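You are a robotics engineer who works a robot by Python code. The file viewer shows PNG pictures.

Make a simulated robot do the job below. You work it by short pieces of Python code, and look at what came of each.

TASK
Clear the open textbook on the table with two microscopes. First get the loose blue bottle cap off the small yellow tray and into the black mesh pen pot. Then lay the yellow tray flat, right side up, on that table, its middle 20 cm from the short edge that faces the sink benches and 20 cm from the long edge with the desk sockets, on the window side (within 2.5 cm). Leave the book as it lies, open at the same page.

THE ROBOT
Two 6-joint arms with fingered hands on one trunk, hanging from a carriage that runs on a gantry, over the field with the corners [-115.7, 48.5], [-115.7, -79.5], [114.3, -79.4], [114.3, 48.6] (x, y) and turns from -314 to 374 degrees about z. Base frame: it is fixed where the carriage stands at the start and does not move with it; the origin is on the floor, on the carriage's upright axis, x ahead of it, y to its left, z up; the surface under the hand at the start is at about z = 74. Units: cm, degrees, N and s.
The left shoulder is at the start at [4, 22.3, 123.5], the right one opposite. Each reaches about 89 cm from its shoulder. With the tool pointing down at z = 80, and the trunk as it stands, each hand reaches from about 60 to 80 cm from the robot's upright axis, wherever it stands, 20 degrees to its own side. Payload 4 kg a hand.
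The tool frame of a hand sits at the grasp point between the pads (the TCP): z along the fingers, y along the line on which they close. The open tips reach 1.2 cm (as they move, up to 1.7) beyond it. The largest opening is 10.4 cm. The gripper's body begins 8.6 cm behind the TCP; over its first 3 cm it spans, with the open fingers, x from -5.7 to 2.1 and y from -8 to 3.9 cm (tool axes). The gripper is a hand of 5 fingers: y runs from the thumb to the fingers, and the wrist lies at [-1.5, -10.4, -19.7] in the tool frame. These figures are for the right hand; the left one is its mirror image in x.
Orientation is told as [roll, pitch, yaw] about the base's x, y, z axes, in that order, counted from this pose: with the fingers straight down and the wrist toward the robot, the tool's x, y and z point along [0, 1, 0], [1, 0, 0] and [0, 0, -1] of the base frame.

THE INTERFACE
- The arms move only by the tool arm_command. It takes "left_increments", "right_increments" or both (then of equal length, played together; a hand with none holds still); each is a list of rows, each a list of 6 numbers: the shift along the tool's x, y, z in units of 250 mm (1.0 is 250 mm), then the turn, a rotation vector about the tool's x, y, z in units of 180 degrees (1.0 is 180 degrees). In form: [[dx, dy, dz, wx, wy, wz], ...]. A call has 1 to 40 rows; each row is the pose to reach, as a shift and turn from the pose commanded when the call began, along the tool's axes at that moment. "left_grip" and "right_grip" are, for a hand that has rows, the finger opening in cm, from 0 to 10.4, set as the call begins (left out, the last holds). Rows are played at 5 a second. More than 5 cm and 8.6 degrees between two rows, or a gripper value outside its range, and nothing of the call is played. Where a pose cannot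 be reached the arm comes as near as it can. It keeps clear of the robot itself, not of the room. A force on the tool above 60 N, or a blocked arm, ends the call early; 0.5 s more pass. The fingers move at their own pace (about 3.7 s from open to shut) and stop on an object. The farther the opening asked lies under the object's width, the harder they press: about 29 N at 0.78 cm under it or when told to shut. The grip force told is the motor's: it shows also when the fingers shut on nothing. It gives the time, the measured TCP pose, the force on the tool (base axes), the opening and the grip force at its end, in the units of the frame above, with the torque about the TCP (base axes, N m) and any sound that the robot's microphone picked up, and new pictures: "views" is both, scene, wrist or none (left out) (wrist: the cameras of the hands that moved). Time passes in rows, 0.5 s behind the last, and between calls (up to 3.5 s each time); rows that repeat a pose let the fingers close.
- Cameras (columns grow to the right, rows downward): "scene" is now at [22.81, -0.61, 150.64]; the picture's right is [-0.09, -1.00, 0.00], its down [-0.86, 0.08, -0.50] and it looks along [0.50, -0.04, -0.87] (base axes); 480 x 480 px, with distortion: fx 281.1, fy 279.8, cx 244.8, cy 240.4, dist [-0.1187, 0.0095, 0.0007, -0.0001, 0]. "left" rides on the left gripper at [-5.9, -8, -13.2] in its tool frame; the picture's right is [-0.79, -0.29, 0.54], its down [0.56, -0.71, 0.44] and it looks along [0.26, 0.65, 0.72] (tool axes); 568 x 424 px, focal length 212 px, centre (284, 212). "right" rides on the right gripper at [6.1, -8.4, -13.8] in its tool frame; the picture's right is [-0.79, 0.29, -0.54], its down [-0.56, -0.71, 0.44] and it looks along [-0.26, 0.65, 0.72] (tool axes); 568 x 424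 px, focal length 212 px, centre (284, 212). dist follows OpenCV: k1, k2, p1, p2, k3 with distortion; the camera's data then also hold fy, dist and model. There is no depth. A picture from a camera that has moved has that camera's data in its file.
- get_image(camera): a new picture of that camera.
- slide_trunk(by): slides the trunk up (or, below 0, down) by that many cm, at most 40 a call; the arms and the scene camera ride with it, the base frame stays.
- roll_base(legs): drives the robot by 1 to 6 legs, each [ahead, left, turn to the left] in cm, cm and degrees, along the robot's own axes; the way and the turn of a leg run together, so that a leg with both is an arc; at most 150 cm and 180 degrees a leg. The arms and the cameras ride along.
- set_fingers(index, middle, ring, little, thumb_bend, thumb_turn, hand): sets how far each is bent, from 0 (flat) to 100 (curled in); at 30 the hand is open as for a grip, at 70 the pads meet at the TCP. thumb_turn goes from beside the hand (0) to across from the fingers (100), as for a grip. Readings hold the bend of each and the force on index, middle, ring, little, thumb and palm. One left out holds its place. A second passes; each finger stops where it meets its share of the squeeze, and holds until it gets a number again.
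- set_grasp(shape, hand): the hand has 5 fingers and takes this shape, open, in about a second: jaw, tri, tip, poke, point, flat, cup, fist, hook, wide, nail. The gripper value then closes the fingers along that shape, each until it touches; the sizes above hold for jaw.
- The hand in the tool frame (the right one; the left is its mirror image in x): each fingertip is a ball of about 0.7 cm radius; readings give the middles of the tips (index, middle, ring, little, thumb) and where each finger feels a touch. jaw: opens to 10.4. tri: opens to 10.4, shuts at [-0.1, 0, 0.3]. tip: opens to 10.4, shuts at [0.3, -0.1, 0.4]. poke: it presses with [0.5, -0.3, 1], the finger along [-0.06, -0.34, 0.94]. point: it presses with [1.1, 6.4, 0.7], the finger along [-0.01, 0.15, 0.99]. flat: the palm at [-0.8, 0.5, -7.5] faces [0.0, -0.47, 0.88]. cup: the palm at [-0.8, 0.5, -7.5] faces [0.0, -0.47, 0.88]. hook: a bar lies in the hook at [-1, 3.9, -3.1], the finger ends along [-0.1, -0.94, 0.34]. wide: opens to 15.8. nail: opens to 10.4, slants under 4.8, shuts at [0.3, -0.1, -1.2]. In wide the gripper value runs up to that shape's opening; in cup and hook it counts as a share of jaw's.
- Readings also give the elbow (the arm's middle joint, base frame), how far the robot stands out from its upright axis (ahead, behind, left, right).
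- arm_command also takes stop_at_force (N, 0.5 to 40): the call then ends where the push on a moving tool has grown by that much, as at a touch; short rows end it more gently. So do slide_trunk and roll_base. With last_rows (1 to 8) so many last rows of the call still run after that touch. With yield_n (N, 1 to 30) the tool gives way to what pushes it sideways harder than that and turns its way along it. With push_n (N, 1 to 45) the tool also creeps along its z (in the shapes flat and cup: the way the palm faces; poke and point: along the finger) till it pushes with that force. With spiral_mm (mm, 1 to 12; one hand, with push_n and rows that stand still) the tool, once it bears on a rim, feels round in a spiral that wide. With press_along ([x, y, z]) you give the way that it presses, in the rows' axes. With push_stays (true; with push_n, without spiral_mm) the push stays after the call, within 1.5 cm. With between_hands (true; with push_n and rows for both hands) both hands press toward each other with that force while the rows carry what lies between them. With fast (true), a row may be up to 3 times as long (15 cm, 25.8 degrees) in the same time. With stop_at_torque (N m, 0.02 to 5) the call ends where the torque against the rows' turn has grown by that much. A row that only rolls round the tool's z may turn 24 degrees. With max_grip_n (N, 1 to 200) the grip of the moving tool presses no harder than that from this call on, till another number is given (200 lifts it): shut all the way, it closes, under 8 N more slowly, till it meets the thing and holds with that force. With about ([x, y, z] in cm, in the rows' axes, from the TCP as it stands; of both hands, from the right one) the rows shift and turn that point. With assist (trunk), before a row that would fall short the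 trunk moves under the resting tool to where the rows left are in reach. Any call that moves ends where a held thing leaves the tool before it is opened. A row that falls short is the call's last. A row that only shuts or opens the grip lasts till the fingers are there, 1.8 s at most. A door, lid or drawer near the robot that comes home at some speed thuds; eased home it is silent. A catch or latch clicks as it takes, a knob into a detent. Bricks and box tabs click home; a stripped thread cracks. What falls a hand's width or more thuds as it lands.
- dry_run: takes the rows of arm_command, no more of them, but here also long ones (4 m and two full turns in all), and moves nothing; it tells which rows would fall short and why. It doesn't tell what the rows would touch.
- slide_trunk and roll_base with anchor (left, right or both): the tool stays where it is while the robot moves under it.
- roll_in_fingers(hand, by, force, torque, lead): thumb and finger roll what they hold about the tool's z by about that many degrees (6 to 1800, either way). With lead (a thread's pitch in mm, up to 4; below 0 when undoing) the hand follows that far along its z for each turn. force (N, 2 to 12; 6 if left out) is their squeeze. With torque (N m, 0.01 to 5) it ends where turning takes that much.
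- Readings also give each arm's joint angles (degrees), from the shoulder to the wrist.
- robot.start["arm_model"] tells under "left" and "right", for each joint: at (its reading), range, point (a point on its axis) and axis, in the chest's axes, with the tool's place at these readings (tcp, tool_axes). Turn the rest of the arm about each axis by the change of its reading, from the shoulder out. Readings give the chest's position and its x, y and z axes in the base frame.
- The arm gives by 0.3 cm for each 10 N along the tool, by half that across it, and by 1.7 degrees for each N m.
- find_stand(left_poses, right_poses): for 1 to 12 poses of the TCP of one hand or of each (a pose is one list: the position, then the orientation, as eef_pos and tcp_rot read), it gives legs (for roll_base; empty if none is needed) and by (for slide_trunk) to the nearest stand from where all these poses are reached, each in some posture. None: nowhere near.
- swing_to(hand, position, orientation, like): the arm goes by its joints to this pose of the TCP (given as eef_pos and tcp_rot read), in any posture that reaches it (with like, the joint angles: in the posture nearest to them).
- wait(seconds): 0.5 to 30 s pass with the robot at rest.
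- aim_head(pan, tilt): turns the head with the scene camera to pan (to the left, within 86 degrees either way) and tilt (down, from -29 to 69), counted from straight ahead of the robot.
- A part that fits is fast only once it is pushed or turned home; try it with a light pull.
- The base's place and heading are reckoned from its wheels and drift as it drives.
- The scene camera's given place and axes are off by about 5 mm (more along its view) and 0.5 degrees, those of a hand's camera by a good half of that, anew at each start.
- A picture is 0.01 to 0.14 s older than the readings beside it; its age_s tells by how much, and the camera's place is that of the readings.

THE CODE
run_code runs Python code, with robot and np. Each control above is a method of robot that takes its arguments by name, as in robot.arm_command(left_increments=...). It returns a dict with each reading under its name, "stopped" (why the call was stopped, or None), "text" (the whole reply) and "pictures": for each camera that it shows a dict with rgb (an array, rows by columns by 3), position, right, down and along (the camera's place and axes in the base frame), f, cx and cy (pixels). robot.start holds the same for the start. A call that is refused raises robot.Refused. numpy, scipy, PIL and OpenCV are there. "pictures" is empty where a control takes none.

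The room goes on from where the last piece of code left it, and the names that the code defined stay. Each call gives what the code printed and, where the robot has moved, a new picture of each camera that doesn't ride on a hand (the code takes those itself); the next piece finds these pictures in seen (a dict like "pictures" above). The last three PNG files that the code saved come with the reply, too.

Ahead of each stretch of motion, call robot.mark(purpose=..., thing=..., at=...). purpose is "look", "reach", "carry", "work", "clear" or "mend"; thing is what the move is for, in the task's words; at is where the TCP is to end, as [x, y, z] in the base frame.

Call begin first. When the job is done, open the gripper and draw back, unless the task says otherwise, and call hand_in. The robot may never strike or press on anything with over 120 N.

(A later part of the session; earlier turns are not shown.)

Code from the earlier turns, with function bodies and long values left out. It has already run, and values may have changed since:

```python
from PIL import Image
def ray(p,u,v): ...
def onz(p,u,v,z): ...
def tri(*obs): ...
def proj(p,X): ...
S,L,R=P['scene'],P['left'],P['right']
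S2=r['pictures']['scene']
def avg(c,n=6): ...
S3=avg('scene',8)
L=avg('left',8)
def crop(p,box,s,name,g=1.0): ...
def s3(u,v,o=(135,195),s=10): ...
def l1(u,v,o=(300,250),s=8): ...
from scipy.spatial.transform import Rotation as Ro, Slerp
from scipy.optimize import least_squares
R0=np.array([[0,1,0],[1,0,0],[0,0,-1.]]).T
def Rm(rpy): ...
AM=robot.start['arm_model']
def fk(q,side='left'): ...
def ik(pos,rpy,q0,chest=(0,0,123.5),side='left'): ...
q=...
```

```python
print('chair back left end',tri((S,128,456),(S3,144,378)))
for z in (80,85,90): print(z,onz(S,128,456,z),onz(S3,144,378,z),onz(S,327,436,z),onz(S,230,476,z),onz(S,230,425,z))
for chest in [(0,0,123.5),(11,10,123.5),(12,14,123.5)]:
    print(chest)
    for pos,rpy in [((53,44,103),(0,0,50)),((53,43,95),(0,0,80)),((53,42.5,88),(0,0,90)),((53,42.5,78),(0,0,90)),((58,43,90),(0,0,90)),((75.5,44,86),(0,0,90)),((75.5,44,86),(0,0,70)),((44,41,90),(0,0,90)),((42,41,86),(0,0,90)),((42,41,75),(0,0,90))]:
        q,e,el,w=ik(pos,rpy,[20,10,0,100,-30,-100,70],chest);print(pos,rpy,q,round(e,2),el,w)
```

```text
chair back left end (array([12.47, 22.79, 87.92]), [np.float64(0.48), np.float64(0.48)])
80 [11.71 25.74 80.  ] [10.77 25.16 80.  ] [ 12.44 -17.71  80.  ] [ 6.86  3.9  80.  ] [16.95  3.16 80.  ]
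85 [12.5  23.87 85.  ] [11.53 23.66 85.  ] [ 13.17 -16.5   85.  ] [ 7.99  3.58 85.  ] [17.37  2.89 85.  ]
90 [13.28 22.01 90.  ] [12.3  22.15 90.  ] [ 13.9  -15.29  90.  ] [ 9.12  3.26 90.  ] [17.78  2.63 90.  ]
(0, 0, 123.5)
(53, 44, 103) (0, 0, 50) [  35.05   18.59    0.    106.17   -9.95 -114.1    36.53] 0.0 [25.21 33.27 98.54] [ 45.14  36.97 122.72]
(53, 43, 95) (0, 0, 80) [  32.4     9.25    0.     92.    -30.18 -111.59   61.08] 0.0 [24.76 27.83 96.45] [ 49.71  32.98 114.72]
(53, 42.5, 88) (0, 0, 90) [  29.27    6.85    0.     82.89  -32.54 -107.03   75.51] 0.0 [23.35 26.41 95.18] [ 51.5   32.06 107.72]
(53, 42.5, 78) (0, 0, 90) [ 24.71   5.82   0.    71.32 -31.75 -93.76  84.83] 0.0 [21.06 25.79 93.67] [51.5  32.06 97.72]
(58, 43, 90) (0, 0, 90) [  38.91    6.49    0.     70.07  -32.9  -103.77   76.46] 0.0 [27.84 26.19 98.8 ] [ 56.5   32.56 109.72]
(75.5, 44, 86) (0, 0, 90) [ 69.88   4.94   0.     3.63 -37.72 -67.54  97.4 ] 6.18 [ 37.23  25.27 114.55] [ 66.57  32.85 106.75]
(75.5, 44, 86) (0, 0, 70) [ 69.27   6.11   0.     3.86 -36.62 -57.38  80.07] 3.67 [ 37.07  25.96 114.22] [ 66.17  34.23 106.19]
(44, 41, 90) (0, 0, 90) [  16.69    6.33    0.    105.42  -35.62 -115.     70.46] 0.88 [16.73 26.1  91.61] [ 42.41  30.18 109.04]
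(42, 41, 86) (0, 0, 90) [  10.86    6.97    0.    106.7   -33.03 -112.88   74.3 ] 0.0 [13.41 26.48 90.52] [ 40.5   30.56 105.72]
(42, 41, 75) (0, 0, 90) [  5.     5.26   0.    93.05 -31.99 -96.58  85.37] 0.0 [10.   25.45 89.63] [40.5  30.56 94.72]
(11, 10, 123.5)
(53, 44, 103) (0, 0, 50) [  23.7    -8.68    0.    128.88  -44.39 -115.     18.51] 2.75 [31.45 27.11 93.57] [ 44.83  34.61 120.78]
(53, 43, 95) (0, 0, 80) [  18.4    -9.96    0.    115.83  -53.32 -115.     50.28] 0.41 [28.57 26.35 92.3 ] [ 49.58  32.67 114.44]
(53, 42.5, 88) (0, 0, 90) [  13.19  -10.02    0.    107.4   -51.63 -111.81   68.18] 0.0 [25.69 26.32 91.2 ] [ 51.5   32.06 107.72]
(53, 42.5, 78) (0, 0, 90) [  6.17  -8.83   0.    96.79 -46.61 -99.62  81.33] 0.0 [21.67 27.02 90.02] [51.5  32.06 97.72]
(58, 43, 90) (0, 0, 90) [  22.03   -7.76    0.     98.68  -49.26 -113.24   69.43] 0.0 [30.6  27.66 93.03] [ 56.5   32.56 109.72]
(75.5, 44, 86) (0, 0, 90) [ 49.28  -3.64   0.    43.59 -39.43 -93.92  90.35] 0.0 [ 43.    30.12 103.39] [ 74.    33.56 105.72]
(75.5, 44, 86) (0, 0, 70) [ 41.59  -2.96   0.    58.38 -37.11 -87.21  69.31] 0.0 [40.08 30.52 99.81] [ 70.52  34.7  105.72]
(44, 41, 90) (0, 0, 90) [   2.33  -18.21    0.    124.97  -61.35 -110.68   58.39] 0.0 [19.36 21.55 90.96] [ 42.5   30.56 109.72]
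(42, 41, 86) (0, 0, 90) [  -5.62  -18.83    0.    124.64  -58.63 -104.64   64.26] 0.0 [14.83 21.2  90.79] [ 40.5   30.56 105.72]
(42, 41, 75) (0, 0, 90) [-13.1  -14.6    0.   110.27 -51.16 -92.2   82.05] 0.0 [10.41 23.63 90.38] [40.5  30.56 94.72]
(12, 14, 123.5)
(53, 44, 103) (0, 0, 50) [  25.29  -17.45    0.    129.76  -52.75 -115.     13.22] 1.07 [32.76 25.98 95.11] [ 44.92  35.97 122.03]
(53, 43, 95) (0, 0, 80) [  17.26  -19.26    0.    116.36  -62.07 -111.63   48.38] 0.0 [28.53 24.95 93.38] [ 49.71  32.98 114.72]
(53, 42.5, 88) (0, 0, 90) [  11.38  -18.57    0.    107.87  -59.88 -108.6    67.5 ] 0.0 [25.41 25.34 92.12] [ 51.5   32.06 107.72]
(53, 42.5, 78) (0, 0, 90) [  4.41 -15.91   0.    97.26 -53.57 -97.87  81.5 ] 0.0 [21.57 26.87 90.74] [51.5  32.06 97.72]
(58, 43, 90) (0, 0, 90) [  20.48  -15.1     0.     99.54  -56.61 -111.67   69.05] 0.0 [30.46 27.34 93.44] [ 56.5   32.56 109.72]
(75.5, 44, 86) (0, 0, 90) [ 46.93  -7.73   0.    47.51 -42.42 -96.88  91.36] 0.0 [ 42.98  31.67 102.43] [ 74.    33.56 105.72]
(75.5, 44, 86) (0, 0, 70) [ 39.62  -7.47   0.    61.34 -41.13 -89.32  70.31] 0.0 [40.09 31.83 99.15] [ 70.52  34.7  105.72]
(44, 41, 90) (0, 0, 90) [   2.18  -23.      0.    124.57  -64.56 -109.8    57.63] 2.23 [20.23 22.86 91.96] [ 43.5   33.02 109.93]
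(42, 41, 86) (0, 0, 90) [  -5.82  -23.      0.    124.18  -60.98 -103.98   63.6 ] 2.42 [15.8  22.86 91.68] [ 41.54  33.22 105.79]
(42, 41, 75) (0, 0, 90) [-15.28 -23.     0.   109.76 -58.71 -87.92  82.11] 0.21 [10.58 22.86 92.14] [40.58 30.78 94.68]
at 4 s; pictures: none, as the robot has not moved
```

```python
print('knob',onz(S,27,271,81),onz(S3,169,183,81),'stage',onz(L,239,297,91),onz(L,241,361,91),onz(L,178,378,91),onz(S3,135,197,91))
for chest in [(9,7,123.5),(10,8,127.5)]:
    print(chest)
    q=robot.start['left_joint angles']
    for pos,rpy in [((53,42.5,108),(0,0,-10)),((53,42.5,103),(0,0,-25)),((53,42.5,95),(0,0,-50)),((53,42.5,88),(0,0,-70)),((53,42.5,84),(0,0,-70)),((53,42.5,78),(0,0,-70)),((58,43,90),(0,0,-60)),((75.5,44,86),(0,0,-70)),((75.5,44,86),(0,0,-40)),((75.5,44,86),(0,0,-20)),((44,41,90),(0,0,-80)),((42,41,83),(0,0,-90)),((42,41,75),(0,0,-90)),((38,41,75),(0,0,-90)),((42,41,90),(0,0,-90))]:
        q,e,el,w=ik(pos,rpy,[20,30,0,100,40,-100,0],chest);print(pos,rpy,q,round(e,2),el,w)
```

```text
knob [58.08 59.91 81.  ] [58.12 59.93 81.  ] stage [54.42 59.21 91.  ] [43.07 61.07 91.  ] [45.71 78.83 91.  ] [43.77 56.32 91.  ]
(9, 7, 123.5)
(53, 42.5, 108) (0, 0, -10) [ 17.07  64.32   0.   138.61  62.9  -90.83  34.94] 0.0 [ 20.28  60.31 110.13] [ 42.98  45.79 127.72]
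(53, 42.5, 103) (0, 0, -25) [  0.05  81.24   0.   135.02  70.48 -61.52  22.4 ] 0.0 [ 16.04  63.31 118.26] [ 44.17  48.27 122.72]
(53, 42.5, 95) (0, 0, -50) [  3.89  60.57   0.   123.97  78.75 -74.12 -18.59] 0.0 [ 17.17  59.27 106.84] [ 47.44  51.46 114.72]
(53, 42.5, 88) (0, 0, -70) [  8.4   45.97   0.   111.55  79.4  -88.8  -47.68] 0.0 [ 19.49  54.04 100.28] [ 50.84  52.82 107.72]
(53, 42.5, 84) (0, 0, -70) [  6.85  41.48   0.   107.68  74.94 -88.18 -52.66] 0.0 [19.08 52.09 98.26] [ 50.84  52.82 103.72]
(53, 42.5, 78) (0, 0, -70) [  5.89  35.14   0.   100.18  69.   -86.52 -60.8 ] 0.0 [18.9  49.11 95.82] [50.84 52.82 97.72]
(58, 43, 90) (0, 0, -60) [ 17.17  39.47   0.   106.06  70.85 -92.32 -40.78] 0.0 [23.74 51.18 99.02] [ 54.08  52.79 109.72]
(75.5, 44, 86) (0, 0, -70) [ 67.95  17.83   0.    18.71  43.49 -85.11 -89.11] 1.01 [ 44.5   39.84 114.01] [ 72.21  53.84 105.98]
(75.5, 44, 86) (0, 0, -40) [ 46.38  18.54   0.    57.89  41.04 -80.77 -48.53] 0.0 [ 38.71  40.24 103.18] [ 68.47  51.86 105.72]
(75.5, 44, 86) (0, 0, -20) [ 39.65  16.36   0.    68.79  29.19 -75.59 -25.5 ] 0.0 [ 36.4   38.99 100.01] [ 66.2   48.98 105.72]
(44, 41, 90) (0, 0, -80) [-14.45  78.56   0.   127.43 100.72 -59.89 -52.19] 0.0 [ 14.23  63.03 116.13] [ 43.66  51.54 109.72]
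(42, 41, 83) (0, 0, -90) [-12.18  57.8    0.   121.61  89.48 -78.9  -65.27] 0.0 [ 12.09  58.42 104.94] [ 43.5   51.44 102.72]
(42, 41, 75) (0, 0, -90) [-10.23  41.44   0.   111.06  76.74 -86.33 -75.51] 0.0 [11.4  52.08 97.58] [43.5  51.44 94.72]
(38, 41, 75) (0, 0, -90) [-19.91  48.74   0.   117.08  80.45 -77.13 -74.48] 0.0 [  8.12  55.17 101.13] [39.5  51.44 94.72]
(42, 41, 90) (0, 0, -90) [-14.94  80.45   0.   127.6  105.78 -63.44 -62.25] 0.0 [ 14.46  63.24 117.2 ] [ 43.5   51.44 109.72]
(10, 8, 127.5)
(53, 42.5, 108) (0, 0, -10) [  7.18  65.     0.   141.27  56.42 -84.62  36.74] 0.0 [ 18.83  61.49 113.45] [ 42.98  45.79 127.72]
(53, 42.5, 103) (0, 0, -25) [ -4.9   73.72   0.   136.57  61.97 -63.55  21.97] 0.0 [ 16.2   63.33 117.63] [ 44.17  48.27 122.72]
(53, 42.5, 95) (0, 0, -50) [ -0.78  55.46   0.   124.35  72.86 -73.21 -20.6 ] 0.0 [ 16.77  58.65 107.95] [ 47.44  51.46 114.72]
(53, 42.5, 88) (0, 0, -70) [  4.63  41.83   0.   110.78  74.71 -87.1  -50.87] 0.0 [ 19.09  53.25 102.19] [ 50.84  52.82 107.72]
(53, 42.5, 84) (0, 0, -70) [  3.81  37.24   0.   106.02  70.49 -86.39 -56.31] 0.0 [ 18.84  51.13 100.37] [ 50.84  52.82 103.72]
(53, 42.5, 78) (0, 0, -70) [  3.84  31.16   0.    97.18  65.23 -84.22 -64.95] 0.0 [19.   48.11 98.32] [50.84 52.82 97.72]
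(58, 43, 90) (0, 0, -60) [ 12.8   36.62   0.   105.82  67.32 -89.32 -43.57] 0.0 [ 23.08  50.83 101.24] [ 54.08  52.79 109.72]
(75.5, 44, 86) (0, 0, -70) [ 64.27  16.99   0.    18.75  44.43 -81.91 -90.68] 0.94 [ 44.96  40.36 115.94] [ 72.3   53.88 106.01]
(75.5, 44, 86) (0, 0, -40) [ 42.63  17.42   0.    57.7   40.97 -76.9  -49.83] 0.0 [ 38.46  40.6  105.39] [ 68.47  51.86 105.72]
(75.5, 44, 86) (0, 0, -20) [ 35.96  15.05   0.    68.17  28.57 -71.27 -26.31] 0.0 [ 35.97  39.24 102.38] [ 66.2   48.98 105.72]
(44, 41, 90) (0, 0, -80) [-15.15  66.23   0.   127.02  90.47 -66.83 -52.13] 0.0 [ 13.3   61.79 113.32] [ 43.66  51.54 109.72]
(42, 41, 83) (0, 0, -90) [-13.46  48.95   0.   119.45  81.86 -82.28 -68.51] 0.0 [ 11.69  56.25 104.82] [ 43.5   51.44 102.72]
(42, 41, 75) (0, 0, -90) [-10.92  35.     0.   107.03  70.8  -86.69 -80.38] 0.0 [11.63 50.04 99.25] [43.5  51.44 94.72]
(38, 41, 75) (0, 0, -90) [-19.54  40.11   0.   112.88  73.67 -80.03 -79.27] 0.0 [  8.05  52.47 101.68] [39.5  51.44 94.72]
(42, 41, 90) (0, 0, -90) [-15.63  67.92   0.   127.35  95.05 -70.48 -61.33] 0.0 [ 13.43  62.19 114.22] [ 43.5   51.44 109.72]
at 4 s; pictures: none, as the robot has not moved
```

```python
crop(S3,(85,125,195,235),9,'a.png',0.55)
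crop(L,(60,250,300,424),5,'b.png',0.55)
crop(S,(0,200,70,350),7,'c.png',0.55)
```

```text
at 4 s; pictures: a.png, b.png, c.png
```

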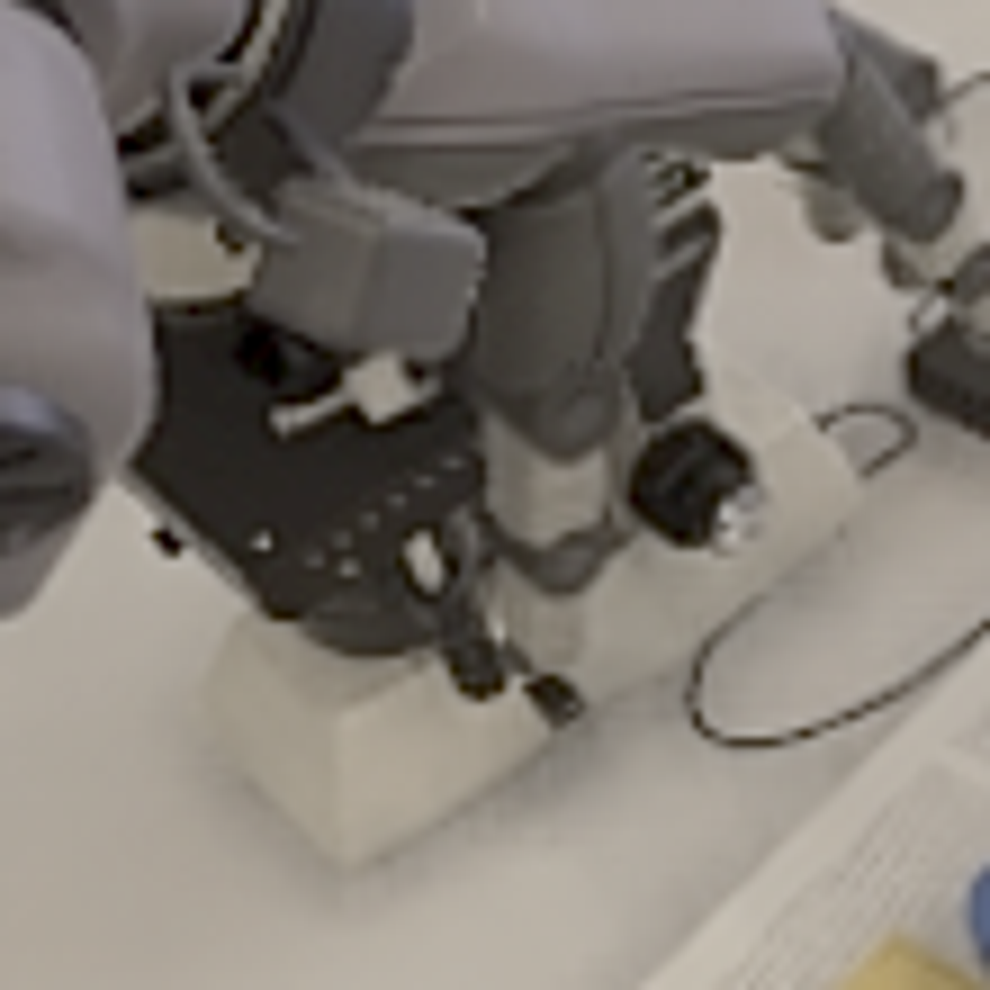

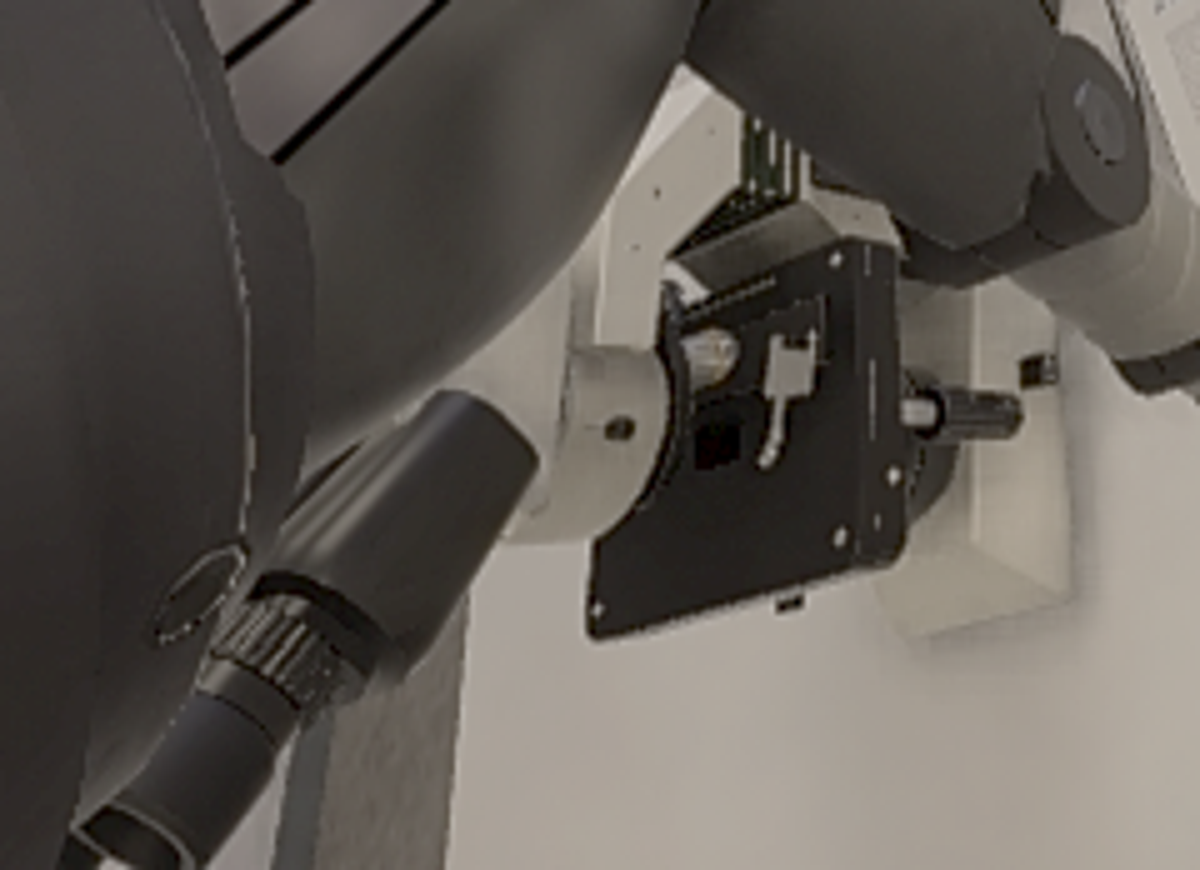

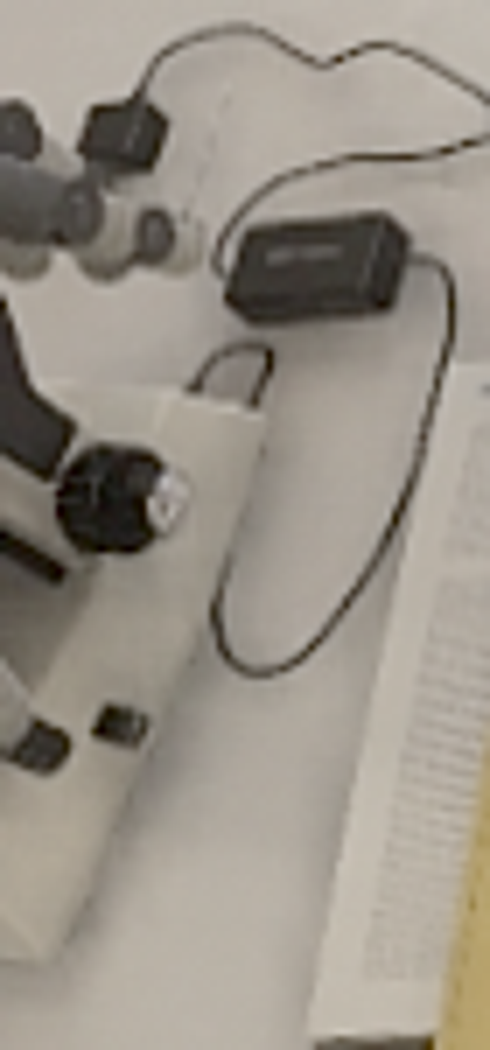

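```python
def show(r,keys=('time','stopped','left_eef_pos','left_tcp_rot','left_force','left_width','left_finger_force','left_finger forces','left_fingertips','left_joint angles','left_elbow','robot x, y, heading','chest position')):
    for k in keys: print(k,':',r.get(k))
robot.mark(purpose="reach",thing="blue bottle cap",at=[53,42.5,78])
r=robot.roll_base(legs=[[9,7,0]])
show(r)
S4=avg('scene',6);L2=avg('left',6)
r=robot.set_grasp(shape='tri',hand='left'); last=r
show(r)
crop(L2,(0,0,568,424),2,'a.png',0.7)
crop(S4,(100,160,300,360),5,'b.png',0.7)
print(L2['position'],S4['position'])
```

```text
time : 5.6
stopped : None
left_eef_pos : [51.95, 41.96, 113.37]
left_tcp_rot : [0.0, 0.0, 0.0]
left_force : [-0.6, 0.0, 0.0]
left_width : 10.36
left_finger_force : 0.1
left_finger forces : [0.1, 0.0, 0.0, 0.0, 0.0, 0.1]
left_fingertips : [[-1.1, 5.79, 0.37], [1.07, 5.85, 0.36], [3.06, 5.88, 0.01], [5.48, 5.54, -1.82], [0.01, -5.88, 0.11]]
left_joint angles : [32.5, 52.4, 0.0, 140.8, 60.6, -114.9, 42.6]
left_elbow : [26.74, 56.3, 107.5]
robot x, y, heading : [8.93, 6.85, 0.2]
chest position : [9.04, 6.65, 123.58]
time : 6.5
stopped : None
left_eef_pos : [51.99, 42.01, 113.24]
left_tcp_rot : [0.0, 0.0, 0.0]
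left_force : [-0.8, 0.2, 0.0]
left_width : 10.37
left_finger_force : 0.1
left_finger forces : [0.0, 0.0, 0.0, 0.0, 0.1, 0.0]
left_fingertips : [[-1.1, 5.79, 0.37], [1.07, 5.85, 0.36], [2.6, -0.8, -5.14], [4.2, -0.99, -5.77], [0.01, -5.88, 0.11]]
left_joint angles : [32.5, 52.4, 0.0, 140.8, 60.6, -114.9, 42.6]
left_elbow : [26.86, 56.39, 107.45]
robot x, y, heading : [8.97, 6.87, 0.2]
chest position : [9.15, 6.83, 123.42]
[ 43.91  36.04 126.69] [ 30.64  10.65 150.63]
at 7 s; pictures: scene, a.png, b.png
```

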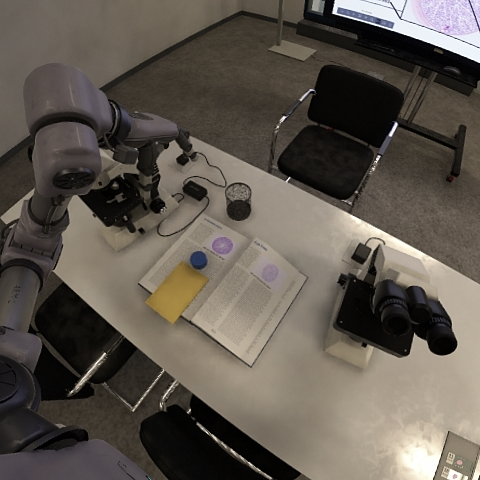

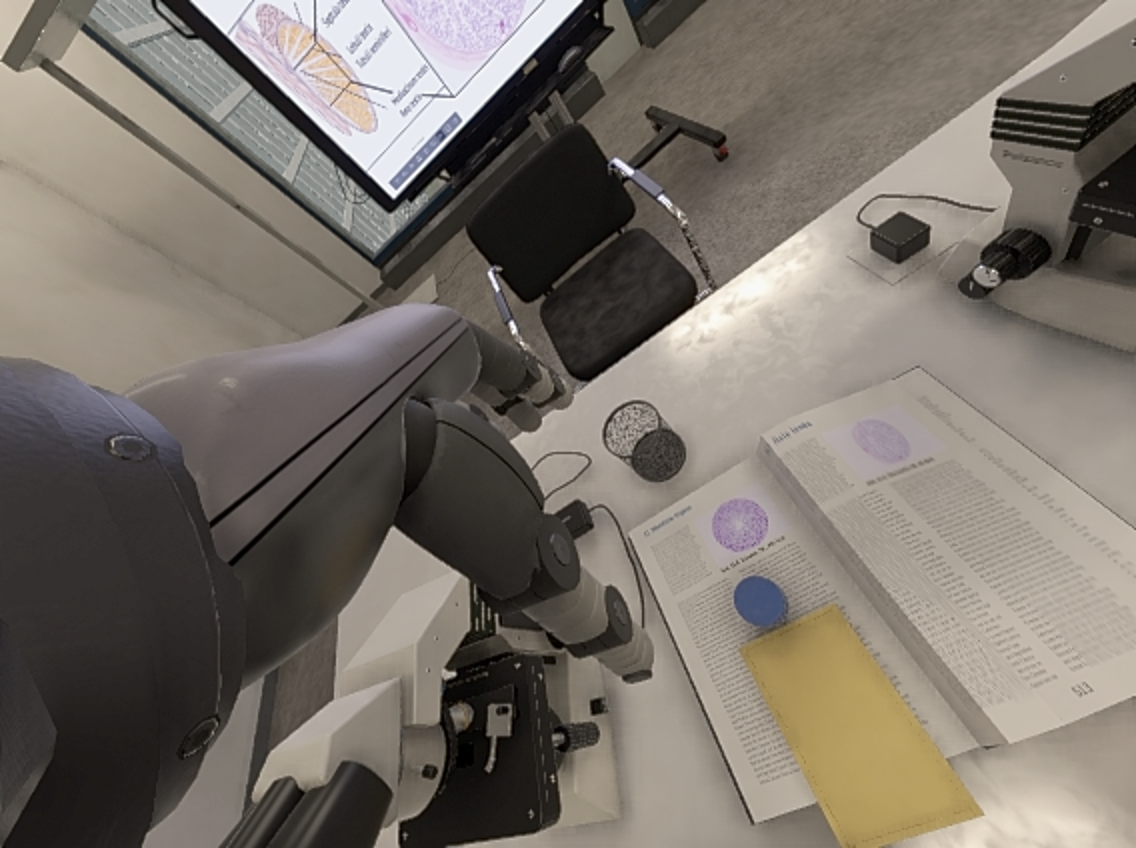

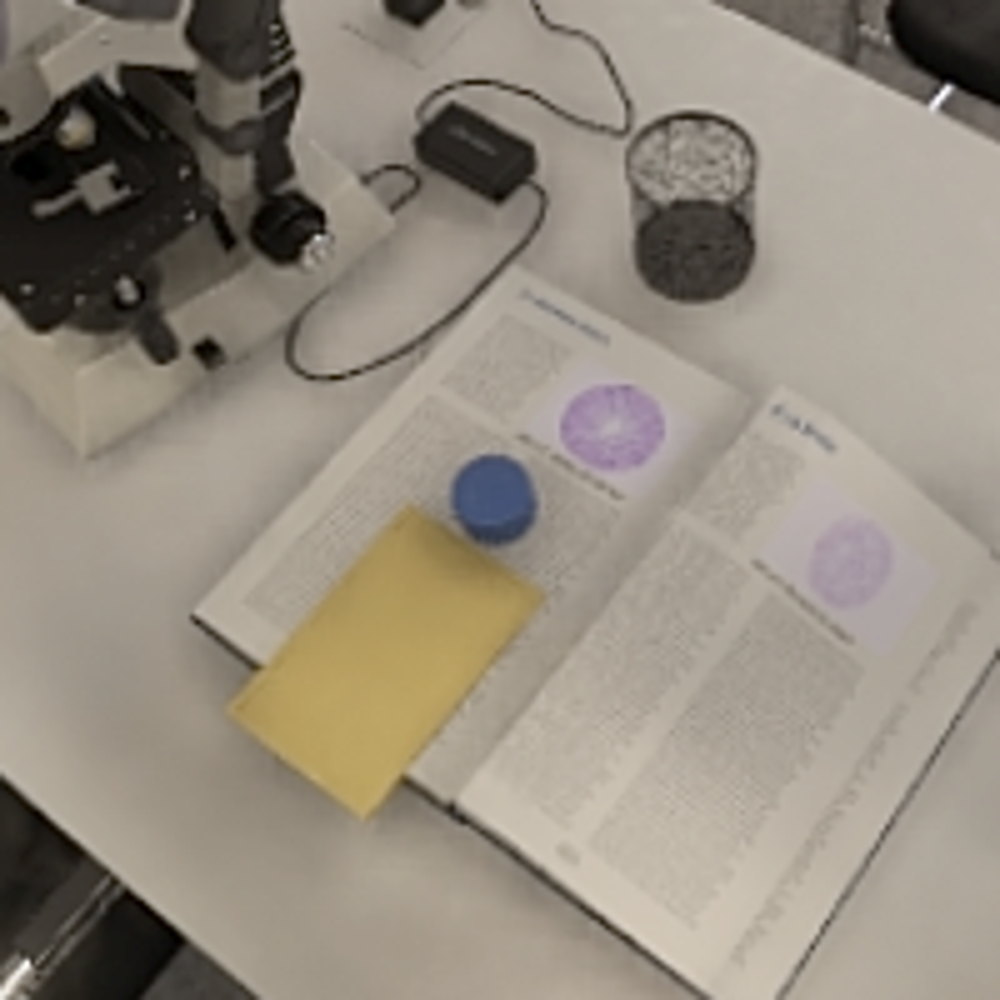

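```python
def px(p,u,v,o=(0,0),s=2): return (p,o[0]+u/s-0.5,o[1]+v/s-0.5)
print('cap top',tri(l1(248,208),px(L2,759,600)))
print('purple',tri(l1(345,328,(260,180),5),px(L2,740,525)))
print('tray FR',tri(l1(487,205),px(L2,835,603)))
print('tray FL',tri(l1(188,372),px(L2,740,648)))
print('tray NR',tri(l1(853,828),px(L2,984,817)))
print('pot bottom',tri(l1(200,190,(260,180),5),px(L2,659,455)))
print('pot top',tri(l1(125,126,(260,180),5),px(L2,632,429)))
print('book FR',tri((L,405,176.5),px(L2,919,366)))
print('book NL',tri(l1(205,942),px(L2,753,825)))
print('stage screw near',tri(l1(841,537,(60,250),5),px(L2,529,812),px(S4,27,290,(100,160),5)))
print('stage screw far',tri(l1(836,260,(60,250),5),px(L2,516,667),px(S4,184,168,(100,160),5)))
crop(L2,(345,270,505,424),7,'a.png',0.8)
```

```text
cap top (array([53.21, 41.65, 79.26]), [np.float64(0.15), np.float64(0.15)])
purple (array([61.46, 39.39, 76.48]), [np.float64(0.04), np.float64(0.04)])
tray FR (array([50.52, 35.9 , 77.81]), [np.float64(0.09), np.float64(0.09)])
tray FL (array([50.53, 45.86, 77.57]), [np.float64(0.14), np.float64(0.14)])
tray NR (array([35.28, 35.99, 77.16]), [np.float64(0.02), np.float64(0.02)])
pot bottom (array([75.96, 43.8 , 74.79]), [np.float64(0.15), np.float64(0.15)])
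pot top (array([75.72, 43.75, 83.84]), [np.float64(0.08), np.float64(0.08)])
book FR (array([67.79, 13.71, 74.41]), [np.float64(0.1), np.float64(0.1)])
book NL (array([38.32, 53.05, 74.04]), [np.float64(0.07), np.float64(0.07)])
stage screw near (array([44.63, 66.06, 89.1 ]), [np.float64(0.66), np.float64(0.5), np.float64(1.09)])
stage screw far (array([53.83, 61.32, 93.07]), [np.float64(0.37), np.float64(0.59), np.float64(0.88)])
at 7 s; pictures: a.png
```

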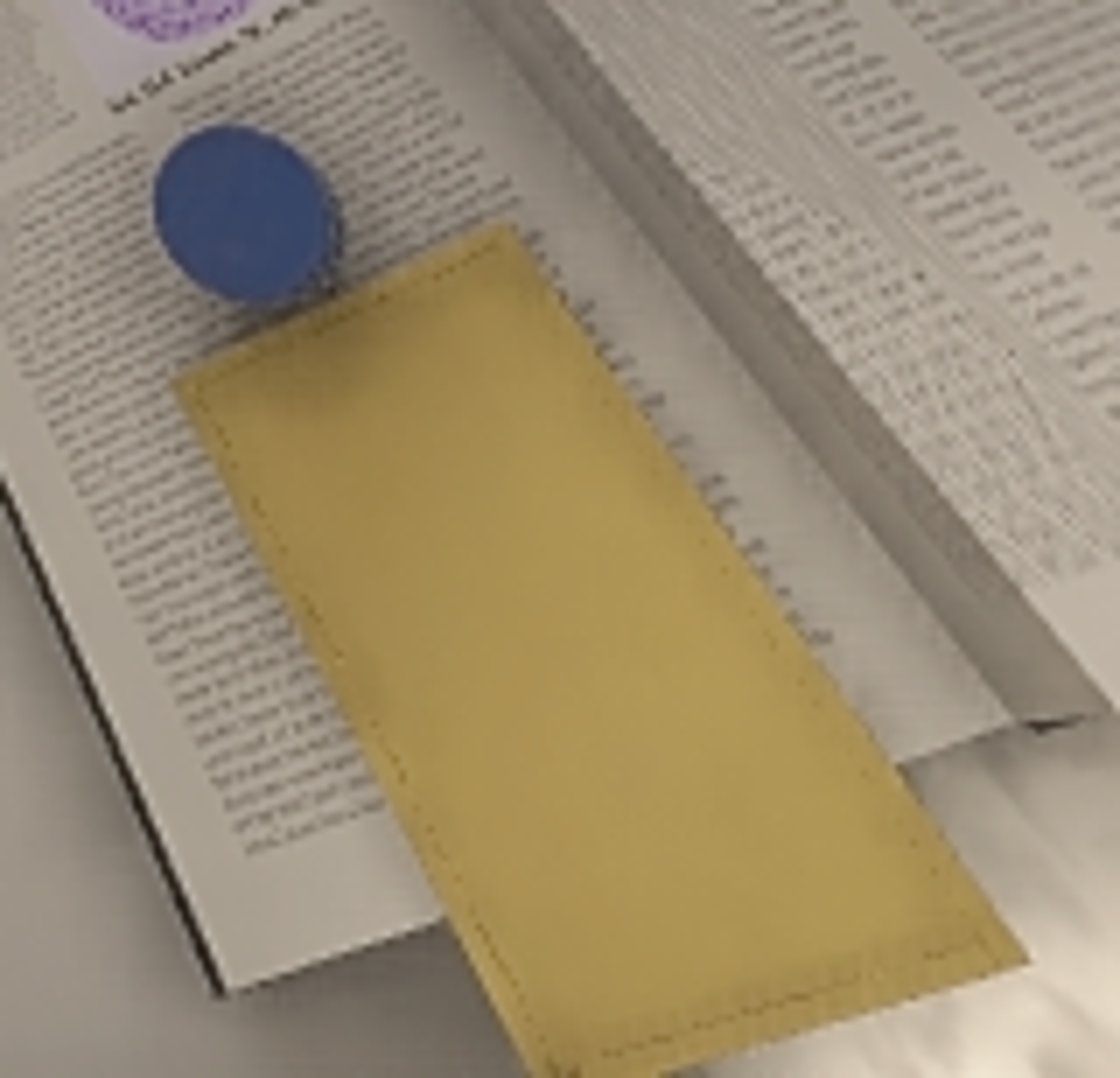

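```python
def rows_for(poses,cur=None):
    cur=cur or last
    p0=np.array(cur['left_eef_pos']);Rc=Rm(cur['left_tcp_rot'])
    out=[]
    for p,rpy in poses:
        d=Rc.T@(np.array(p)-p0)/25
        w=Ro.from_matrix(Rc.T@Rm(rpy)).as_rotvec()/np.pi
        out.append([float(x) for x in np.r_[d,w]])
    return out
from math import comb
def bez(ctrl,step=3.5,astep=7.0,cur=None,n=None):
    # smooth path from the present pose through Bezier control poses (x,y,z,r,p,y), eased at both ends
    cur=cur or last
    C=np.array([list(cur['left_eef_pos'])+list(cur['left_tcp_rot'])]+[list(c) for c in ctrl],float)
    k=len(C)-1;t=np.linspace(0,1,400)
    B=sum(comb(k,i)*(t**i*(1-t)**(k-i))[:,None]*C[i] for i in range(k+1))
    D=np.diff(B,axis=0)
    s=np.r_[0,np.cumsum(np.maximum(np.linalg.norm(D[:,:3],axis=1)/step,np.linalg.norm(D[:,3:],axis=1)/astep)+1e-9)]
    n=n or max(2,int(np.ceil(s[-1]*1.3)))
    u=np.arange(1,n+1)/n;u=0.5*u+0.5*(u*u*(3-2*u))
    Q=np.array([np.interp(u*s[-1],s,B[:,j]) for j in range(6)]).T
    return [(q[:3],q[3:]) for q in Q]
rows=rows_for(bez([[53,41,100,0,0,-20],[53.2,41.7,84.5,0,0,-70]]))
d=robot.dry_run(left_increments=rows);print(len(rows),d['text'])
```

```text
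14 every row is in reach
left fingertips at the last pose, as now bent (base frame): [[54.1, 35.8, 84.3], [56.1, 36.5, 84.2], [55.3, 43.3, 89.7], [56.8, 44.0, 90.3], [51.1, 47.2, 84.4]]
at 7 s; pictures: scene
```

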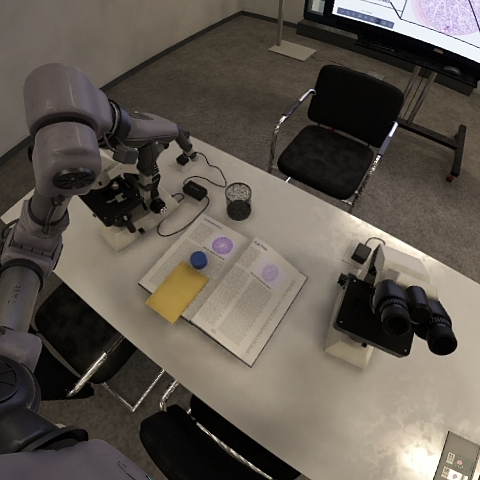

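```python
robot.mark(purpose="reach",thing="blue bottle cap",at=[53.2,41.7,84.5])
last=robot.arm_command(left_increments=rows,left_grip=7.0)
show(last)
L3=avg('left',6)
crop(L3,(0,0,568,424),2,'a.png',0.8)
```

```text
time : 9.9
stopped : None
left_eef_pos : [53.25, 41.56, 84.6]
left_tcp_rot : [0.2, -0.2, -70.1]
left_force : [-0.6, -0.4, -0.7]
left_width : 7.06
left_finger_force : 0.0
left_finger forces : [0.1, 0.0, 0.0, 0.0, 0.1, 0.0]
left_fingertips : [[-0.97, 4.11, 0.41], [0.92, 4.23, 0.42], [2.55, -0.65, -5.5], [4.25, -0.94, -6.15], [0.06, -4.27, 0.29]]
left_joint angles : [7.3, 41.0, 0.0, 108.8, 74.6, -88.8, -51.5]
left_elbow : [19.28, 51.81, 98.07]
robot x, y, heading : [8.97, 6.87, 0.2]
chest position : [9.03, 6.83, 123.44]
at 10 s; pictures: scene, a.png
```

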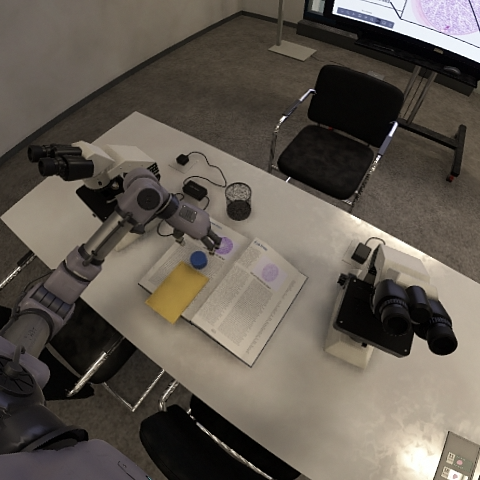

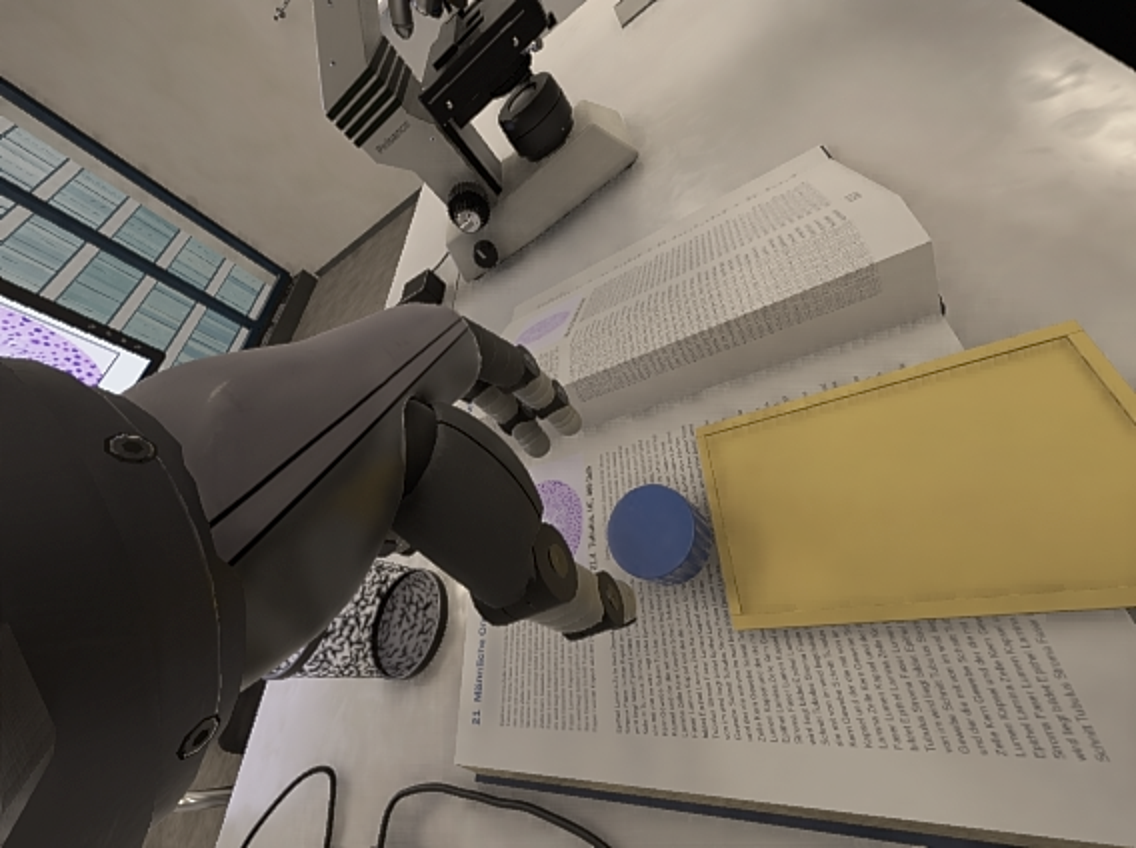

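```python
def l2(u,v): return px(L2,u,v,(345,270),7)
print(L3['position'])
print('cap top',tri(l1(248,208),l2(241,213),px(L3,651,531)))
print('tray FR',tri(l1(487,205),l2(510,220),px(L3,695,429)))
print('tray FL',tri(l1(188,372),l2(170,378),px(L3,733,630)))
print('tray NR',tri(l1(853,828),l2(1030,962),px(L3,1075,320)))
print('book NR',tri((L,520,282),px(L3,823,145)))
print('gutter near',tri(l1(868,620),l2(1018,718),px(L3,942,315)))
print('right peak',tri(l1(915,595),l2(1113,712),px(L3,932,241)))
print('pot bottom',tri(l1(200,190,(260,180),5),px(L2,659,455),px(L3,410,624)))
print('page FL',tri(l1(122,352,(260,180),5),px(L2,627,532),px(L3,456,764)))
crop(L3,(270,190,400,330),8,'a.png',0.8)
crop(L3,(420,130,568,424),4,'b.png',0.8)
```

```text
[44.78 47.14 97.86]
cap top (array([52.59, 41.39, 80.19]), [np.float64(0.2), np.float64(0.47), np.float64(0.65)])
tray FR (array([50.12, 35.81, 78.45]), [np.float64(0.15), np.float64(0.35), np.float64(0.48)])
tray FL (array([49.98, 45.47, 78.95]), [np.float64(0.05), np.float64(0.51), np.float64(0.55)])
tray NR (array([35.42, 35.84, 78.32]), [np.float64(0.14), np.float64(0.15), np.float64(0.05)])
book NR (array([38.04, 14.07, 74.9 ]), [np.float64(0.1), np.float64(0.1)])
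gutter near (array([38.54, 33.27, 77.69]), [np.float64(0.03), np.float64(0.18), np.float64(0.19)])
right peak (array([38.49, 31.93, 80.87]), [np.float64(0.12), np.float64(0.23), np.float64(0.11)])
pot bottom (array([76.09, 43.6 , 74.12]), [np.float64(0.49), np.float64(0.38), np.float64(0.82)])
page FL (array([67.91, 51.88, 75.62]), [np.float64(0.52), np.float64(0.49), np.float64(1.01)])
at 10 s; pictures: a.png, b.png
```

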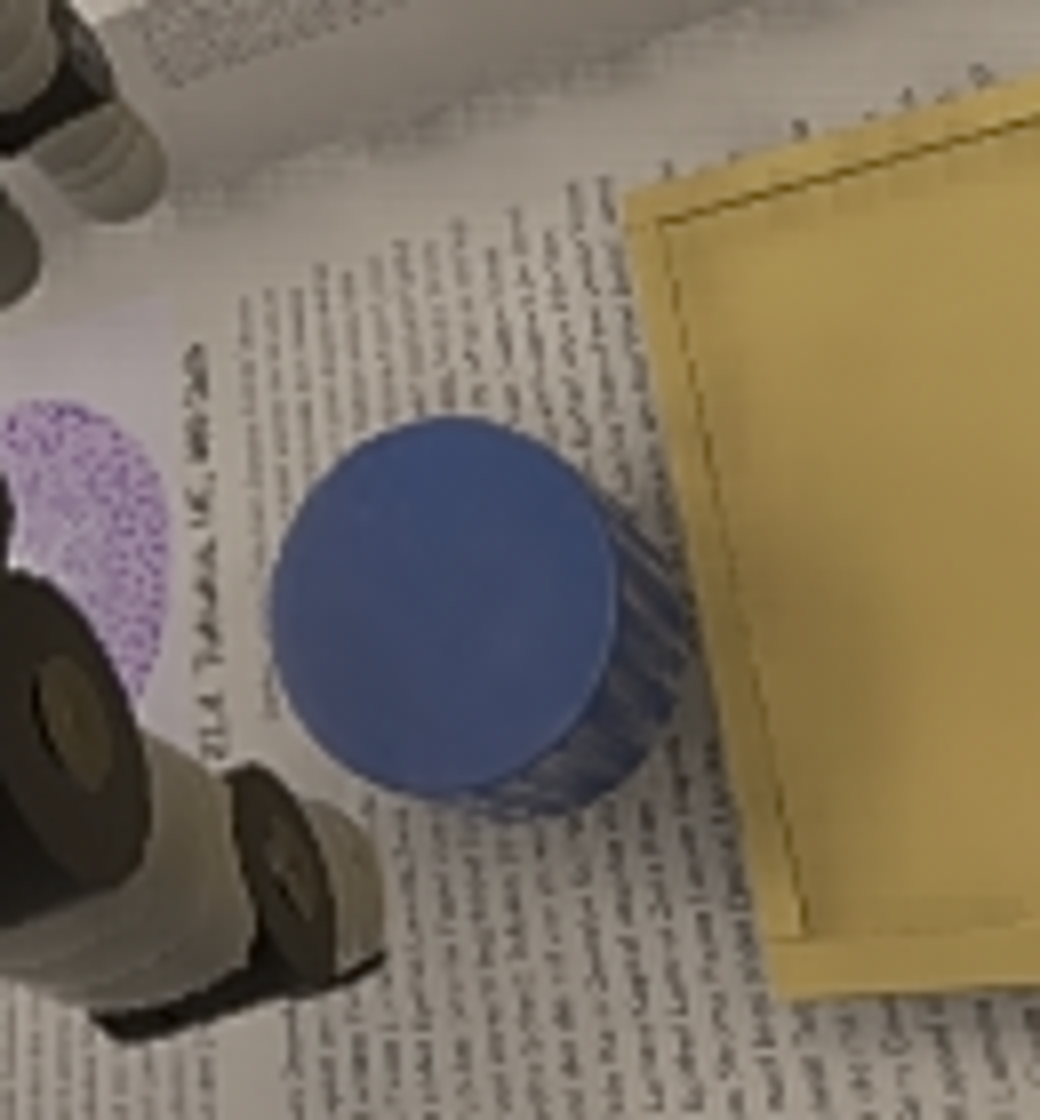

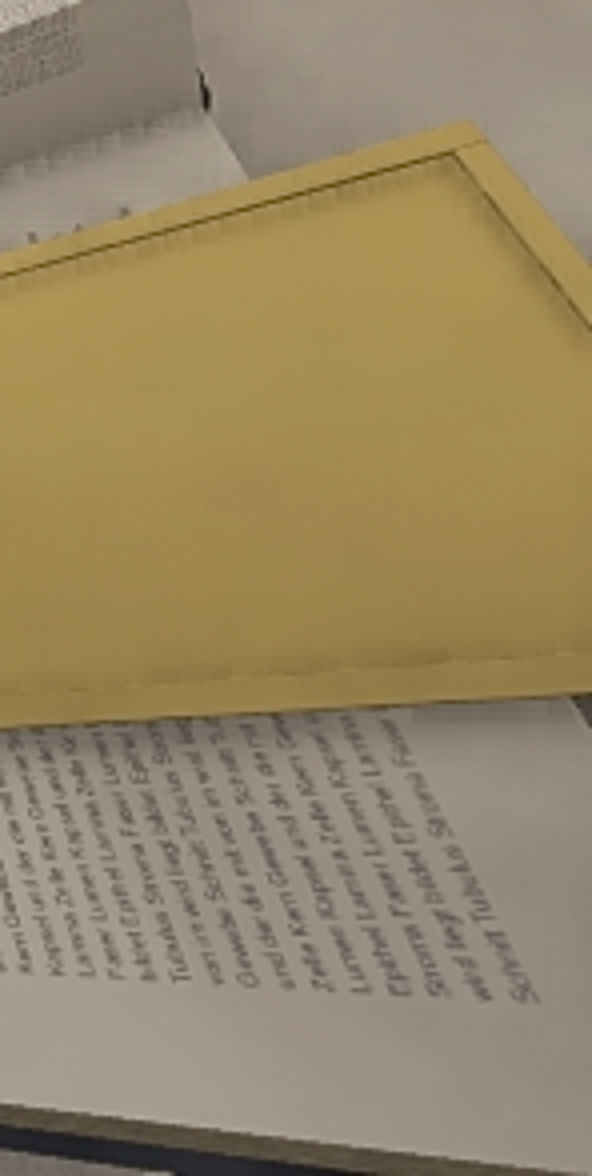

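```python
def s4(u,v): return px(S4,u,v,(100,160),5)
def l3a(u,v): return px(L3,u,v,(270,190),8)
def l3b(u,v): return px(L3,u,v,(420,130),4)
def l0(u,v): return px(L,u,v,(260,180),5)
OBS={
'cap':[s3(650,305),l1(248,208),l2(241,213),s4(493,490),l3a(444,606)],
'FR':[s3(755,492),l1(487,205),l2(510,220),s4(545,595),l3a(622,195)],
'FL':[s3(490,338),l1(188,372),l2(170,378),s4(409,503),l3a(776,1002)],
'NR':[s3(415,890),l1(850,825),l2(1030,962),s4(367,820),l3b(470,119)],
'NL':[s3(148,700),l1(453,994),s4(226,710)],
'purple':[s3(875,200),l0(345,328),px(L2,740,525),s4(612,427)],
'bookNL':[s3(84,548),l1(205,942),l2(222,997),s4(190,619)],
'peak':[s3(585,838),l1(915,595),l2(1113,712),px(L3,932,241),s4(455,800)],
'gutter':[l1(868,620),l2(1018,718),l3b(203,110)],
'pageFL':[l0(122,352),px(L2,627,532),px(L3,456,764),s4(515,264)],
'potb':[s3(580,548,(180,130)),l0(200,190),px(L2,659,455),px(L3,410,624),s4(695,251)],
'pott':[s3(575,367,(180,130)),l0(125,126),px(L2,632,429),s4(692,162)],
}
VIEWS={id(S3):('s',0),id(L):('l',0),id(S4):('s',1),id(L2):('l',1),id(L3):('l',1)}
def tipw(r,i): return np.array(r['left_eef_pos'])+Rm(r['left_tcp_rot'])@np.array(r['left_fingertips'][i])
KNOWN=[(l3a(122,178),tipw(last,0)),(px(L3,537,445),tipw(last,1))]
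print([ (proj(k[0][0],k[1]),k[0][1:]) for k in KNOWN])
def corr(p,m,v=np.zeros(6),b=np.zeros(3)):
    A=np.array([p['right'],p['down'],p['along']]).T
    q=dict(p);pos=p['position']+A@(m[:3]+v[:3]);A=A@Ro.from_rotvec(np.radians(m[3:]+v[3:])).as_matrix()
    Z=Ro.from_euler('z',b[2],degrees=True).as_matrix()
    q['position']=Z@pos+np.r_[b[:2],0];A=Z@A
    q['right'],q['down'],q['along']=A.T;return q
def BA(OBS,VIEWS,KNOWN,zp={}):
    names=list(OBS);vid=list(VIEWS);nb=max(v[1] for v in VIEWS.values())
    X0=np.array([tri(*OBS[n])[0] for n in names])
    def un(x):
        m={'s':x[:6],'l':x[6:12]};b=np.vstack([np.zeros(3),x[12:12+3*nb].reshape(-1,3)]);o=12+3*nb
        v=x[o:o+6*len(vid)].reshape(-1,6);return m,b,v,x[o+6*len(vid):].reshape(-1,3)
    def f(x):
        m,b,v,X=un(x);res=[];C={}
        for n,Xn in zip(names,X):
            for p,u,w in OBS[n]:
                if id(p) not in C:
                    c,bi=VIEWS[id(p)];C[id(p)]=corr(p,m[c],v[vid.index(id(p))],b[bi])
                res+=list((proj(C[id(p)],Xn)-[u,w])/0.5)
        for (p,u,w),Xk in KNOWN: res+=list((proj(corr(p,m['l']),Xk)-[u,w])/1.2)
        for n,(z,s) in zp.items(): res.append((X[names.index(n),2]-z)/s)
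        return np.r_[res,m['s']/[.5,.5,.8,.5,.5,.5],m['l']/[.3,.3,.4,.3,.3,.3],(b[1:]/[.15,.15,.15]).ravel(),(v/[.06,.06,.06,.12,.12,.12]).ravel()]
    s=least_squares(f,np.r_[np.zeros(12+3*nb+6*len(vid)),X0.ravel()],loss='soft_l1')
    m,b,v,X=un(s.x);sd=un(np.sqrt(np.diag(np.linalg.inv(s.jac.T@s.jac))))[3]
    print('cost',s.cost,m,b)
    for n,Xn,e in zip(names,X,sd): print(n,Xn,e)
    return m,b,v,dict(zip(names,X)),s
m,b,v,X,sol=BA(OBS,VIEWS,KNOWN,{'potb':(74.3,0.4)})
print(v);print(sol.fun[:104].reshape(-1,2).T*0.5)
```

```text
[(array([283.51, 214.07]), (284.75, 211.75)), (array([267.08, 224.55]), (268.0, 222.0))]
cost 14.994412609489716 {'s': array([ 0.03, -0.03, -0.03, -0.04,  0.26,  0.41]), 'l': array([-0.08,  0.07, -1.36, -0.38,  0.11, -0.05])} [[0.   0.   0.  ]
 [0.04 0.07 0.05]]
cap [52.21 41.68 79.13] [0.18 0.17 0.24]
FR [49.52 35.76 77.49] [0.17 0.17 0.23]
FL [49.55 46.12 77.06] [0.19 0.18 0.29]
NR [34.04 35.73 77.52] [0.18 0.17 0.21]
NL [33.98 45.89 77.7 ] [0.2  0.36 0.76]
purple [60.34 39.34 77.02] [0.26 0.22 0.5 ]
bookNL [36.98 52.9  74.78] [0.21 0.29 0.51]
peak [37.34 31.66 80.4 ] [0.17 0.17 0.2 ]
gutter [37.3  33.06 76.83] [0.17 0.18 0.23]
pageFL [66.93 52.22 76.14] [0.3  0.24 0.35]
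potb [75.57 44.07 74.25] [0.28 0.25 0.29]
pott [75.42 43.98 83.47] [0.47 0.3  0.59]
[[-0.01 -0.01 -0.    0.03 -0.02  0.02]
 [ 0.02 -0.   -0.01  0.    0.08 -0.03]
 [ 0.01  0.01 -0.   -0.03  0.03  0.  ]
 [-0.    0.01  0.01 -0.06 -0.03 -0.01]
 [-0.02  0.01 -0.01 -0.   -0.01  0.04]]
[[-0.1   0.24 -0.1  -0.37 -0.2  -0.19  0.41 -0.41  0.42  0.11  0.47  0.17  0.05 -0.01  0.01 -0.16  0.24  0.   -0.21  0.    0.14 -0.03 -0.25  0.02 -0.5   0.13
   0.04 -0.1  -0.21  0.08  0.06 -0.14 -0.48  0.47  0.21  0.3   0.34 -0.37 -0.22  0.25  0.92 -0.19  0.15  0.1  -0.2  -0.32  0.19 -0.01 -0.02 -0.08 -0.09  0.02]
 [ 0.12 -0.15  0.05  0.42  0.04 -0.09 -0.02  0.07 -0.17 -0.08 -0.38  0.02  0.22 -0.09  0.04 -0.1   0.25 -0.35 -0.09 -0.01 -0.04 -0.08  0.16  0.13  0.   -0.04
   0.12  0.33 -0.17  0.07 -0.08 -0.07 -0.6  -0.02  0.12 -0.05  0.54  0.12 -0.1   0.4  -0.12  0.17 -0.03  0.01 -0.12  0.29 -0.23 -0.29 -0.04 -0.06 -0.03  0.3 ]]
at 10 s; pictures: none, as the robot has not moved
```

```python
from PIL import ImageDraw
def ball(p,c,r=0.7):
    d=c-p['position'];D=np.linalg.norm(d);d/=D;a=np.cross(d,[0,0,1.]);a/=np.linalg.norm(a);bb=np.cross(d,a)
    t=np.linspace(0,2*np.pi,40);return proj(p,c+r*(np.outer(np.cos(t),a)+np.outer(np.sin(t),bb)))
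def overlay(p,box,s,name,curves,g=0.7):
    crop(p,box,s,name,g);im=Image.open(name);dr=ImageDraw.Draw(im)
    for pts,col in curves:
        q=(np.array(pts)+0.5-np.array(box[:2]))*s;dr.line([tuple(a) for a in q],fill=col,width=1)
    im.save(name)
cv=[]
for i in (0,1,4):
    cv+=[(ball(L3,tipw(last,i)),'red'),(ball(corr(L3,m['l']),tipw(last,i)),'lime')]
overlay(L3,(235,180,345,330),7,'a.png',cv)
cv=[]
for i in (0,1,2,3,4):
    cv+=[(ball(L,tipw(robot.start,i)),'red'),(ball(corr(L,m['l']),tipw(robot.start,i)),'lime')]
overlay(L2,(225,160,345,355),6,'b.png',cv)
S5=avg('scene',6)
cv=[]
for i in (0,1,4):
    cv+=[(ball(S5,tipw(last,i)),'red'),(ball(corr(S5,m['s']),tipw(last,i)),'lime')]
overlay(S5,(155,205,240,280),12,'c.png',cv)
```

```text
at 10 s; pictures: a.png, b.png, c.png
```

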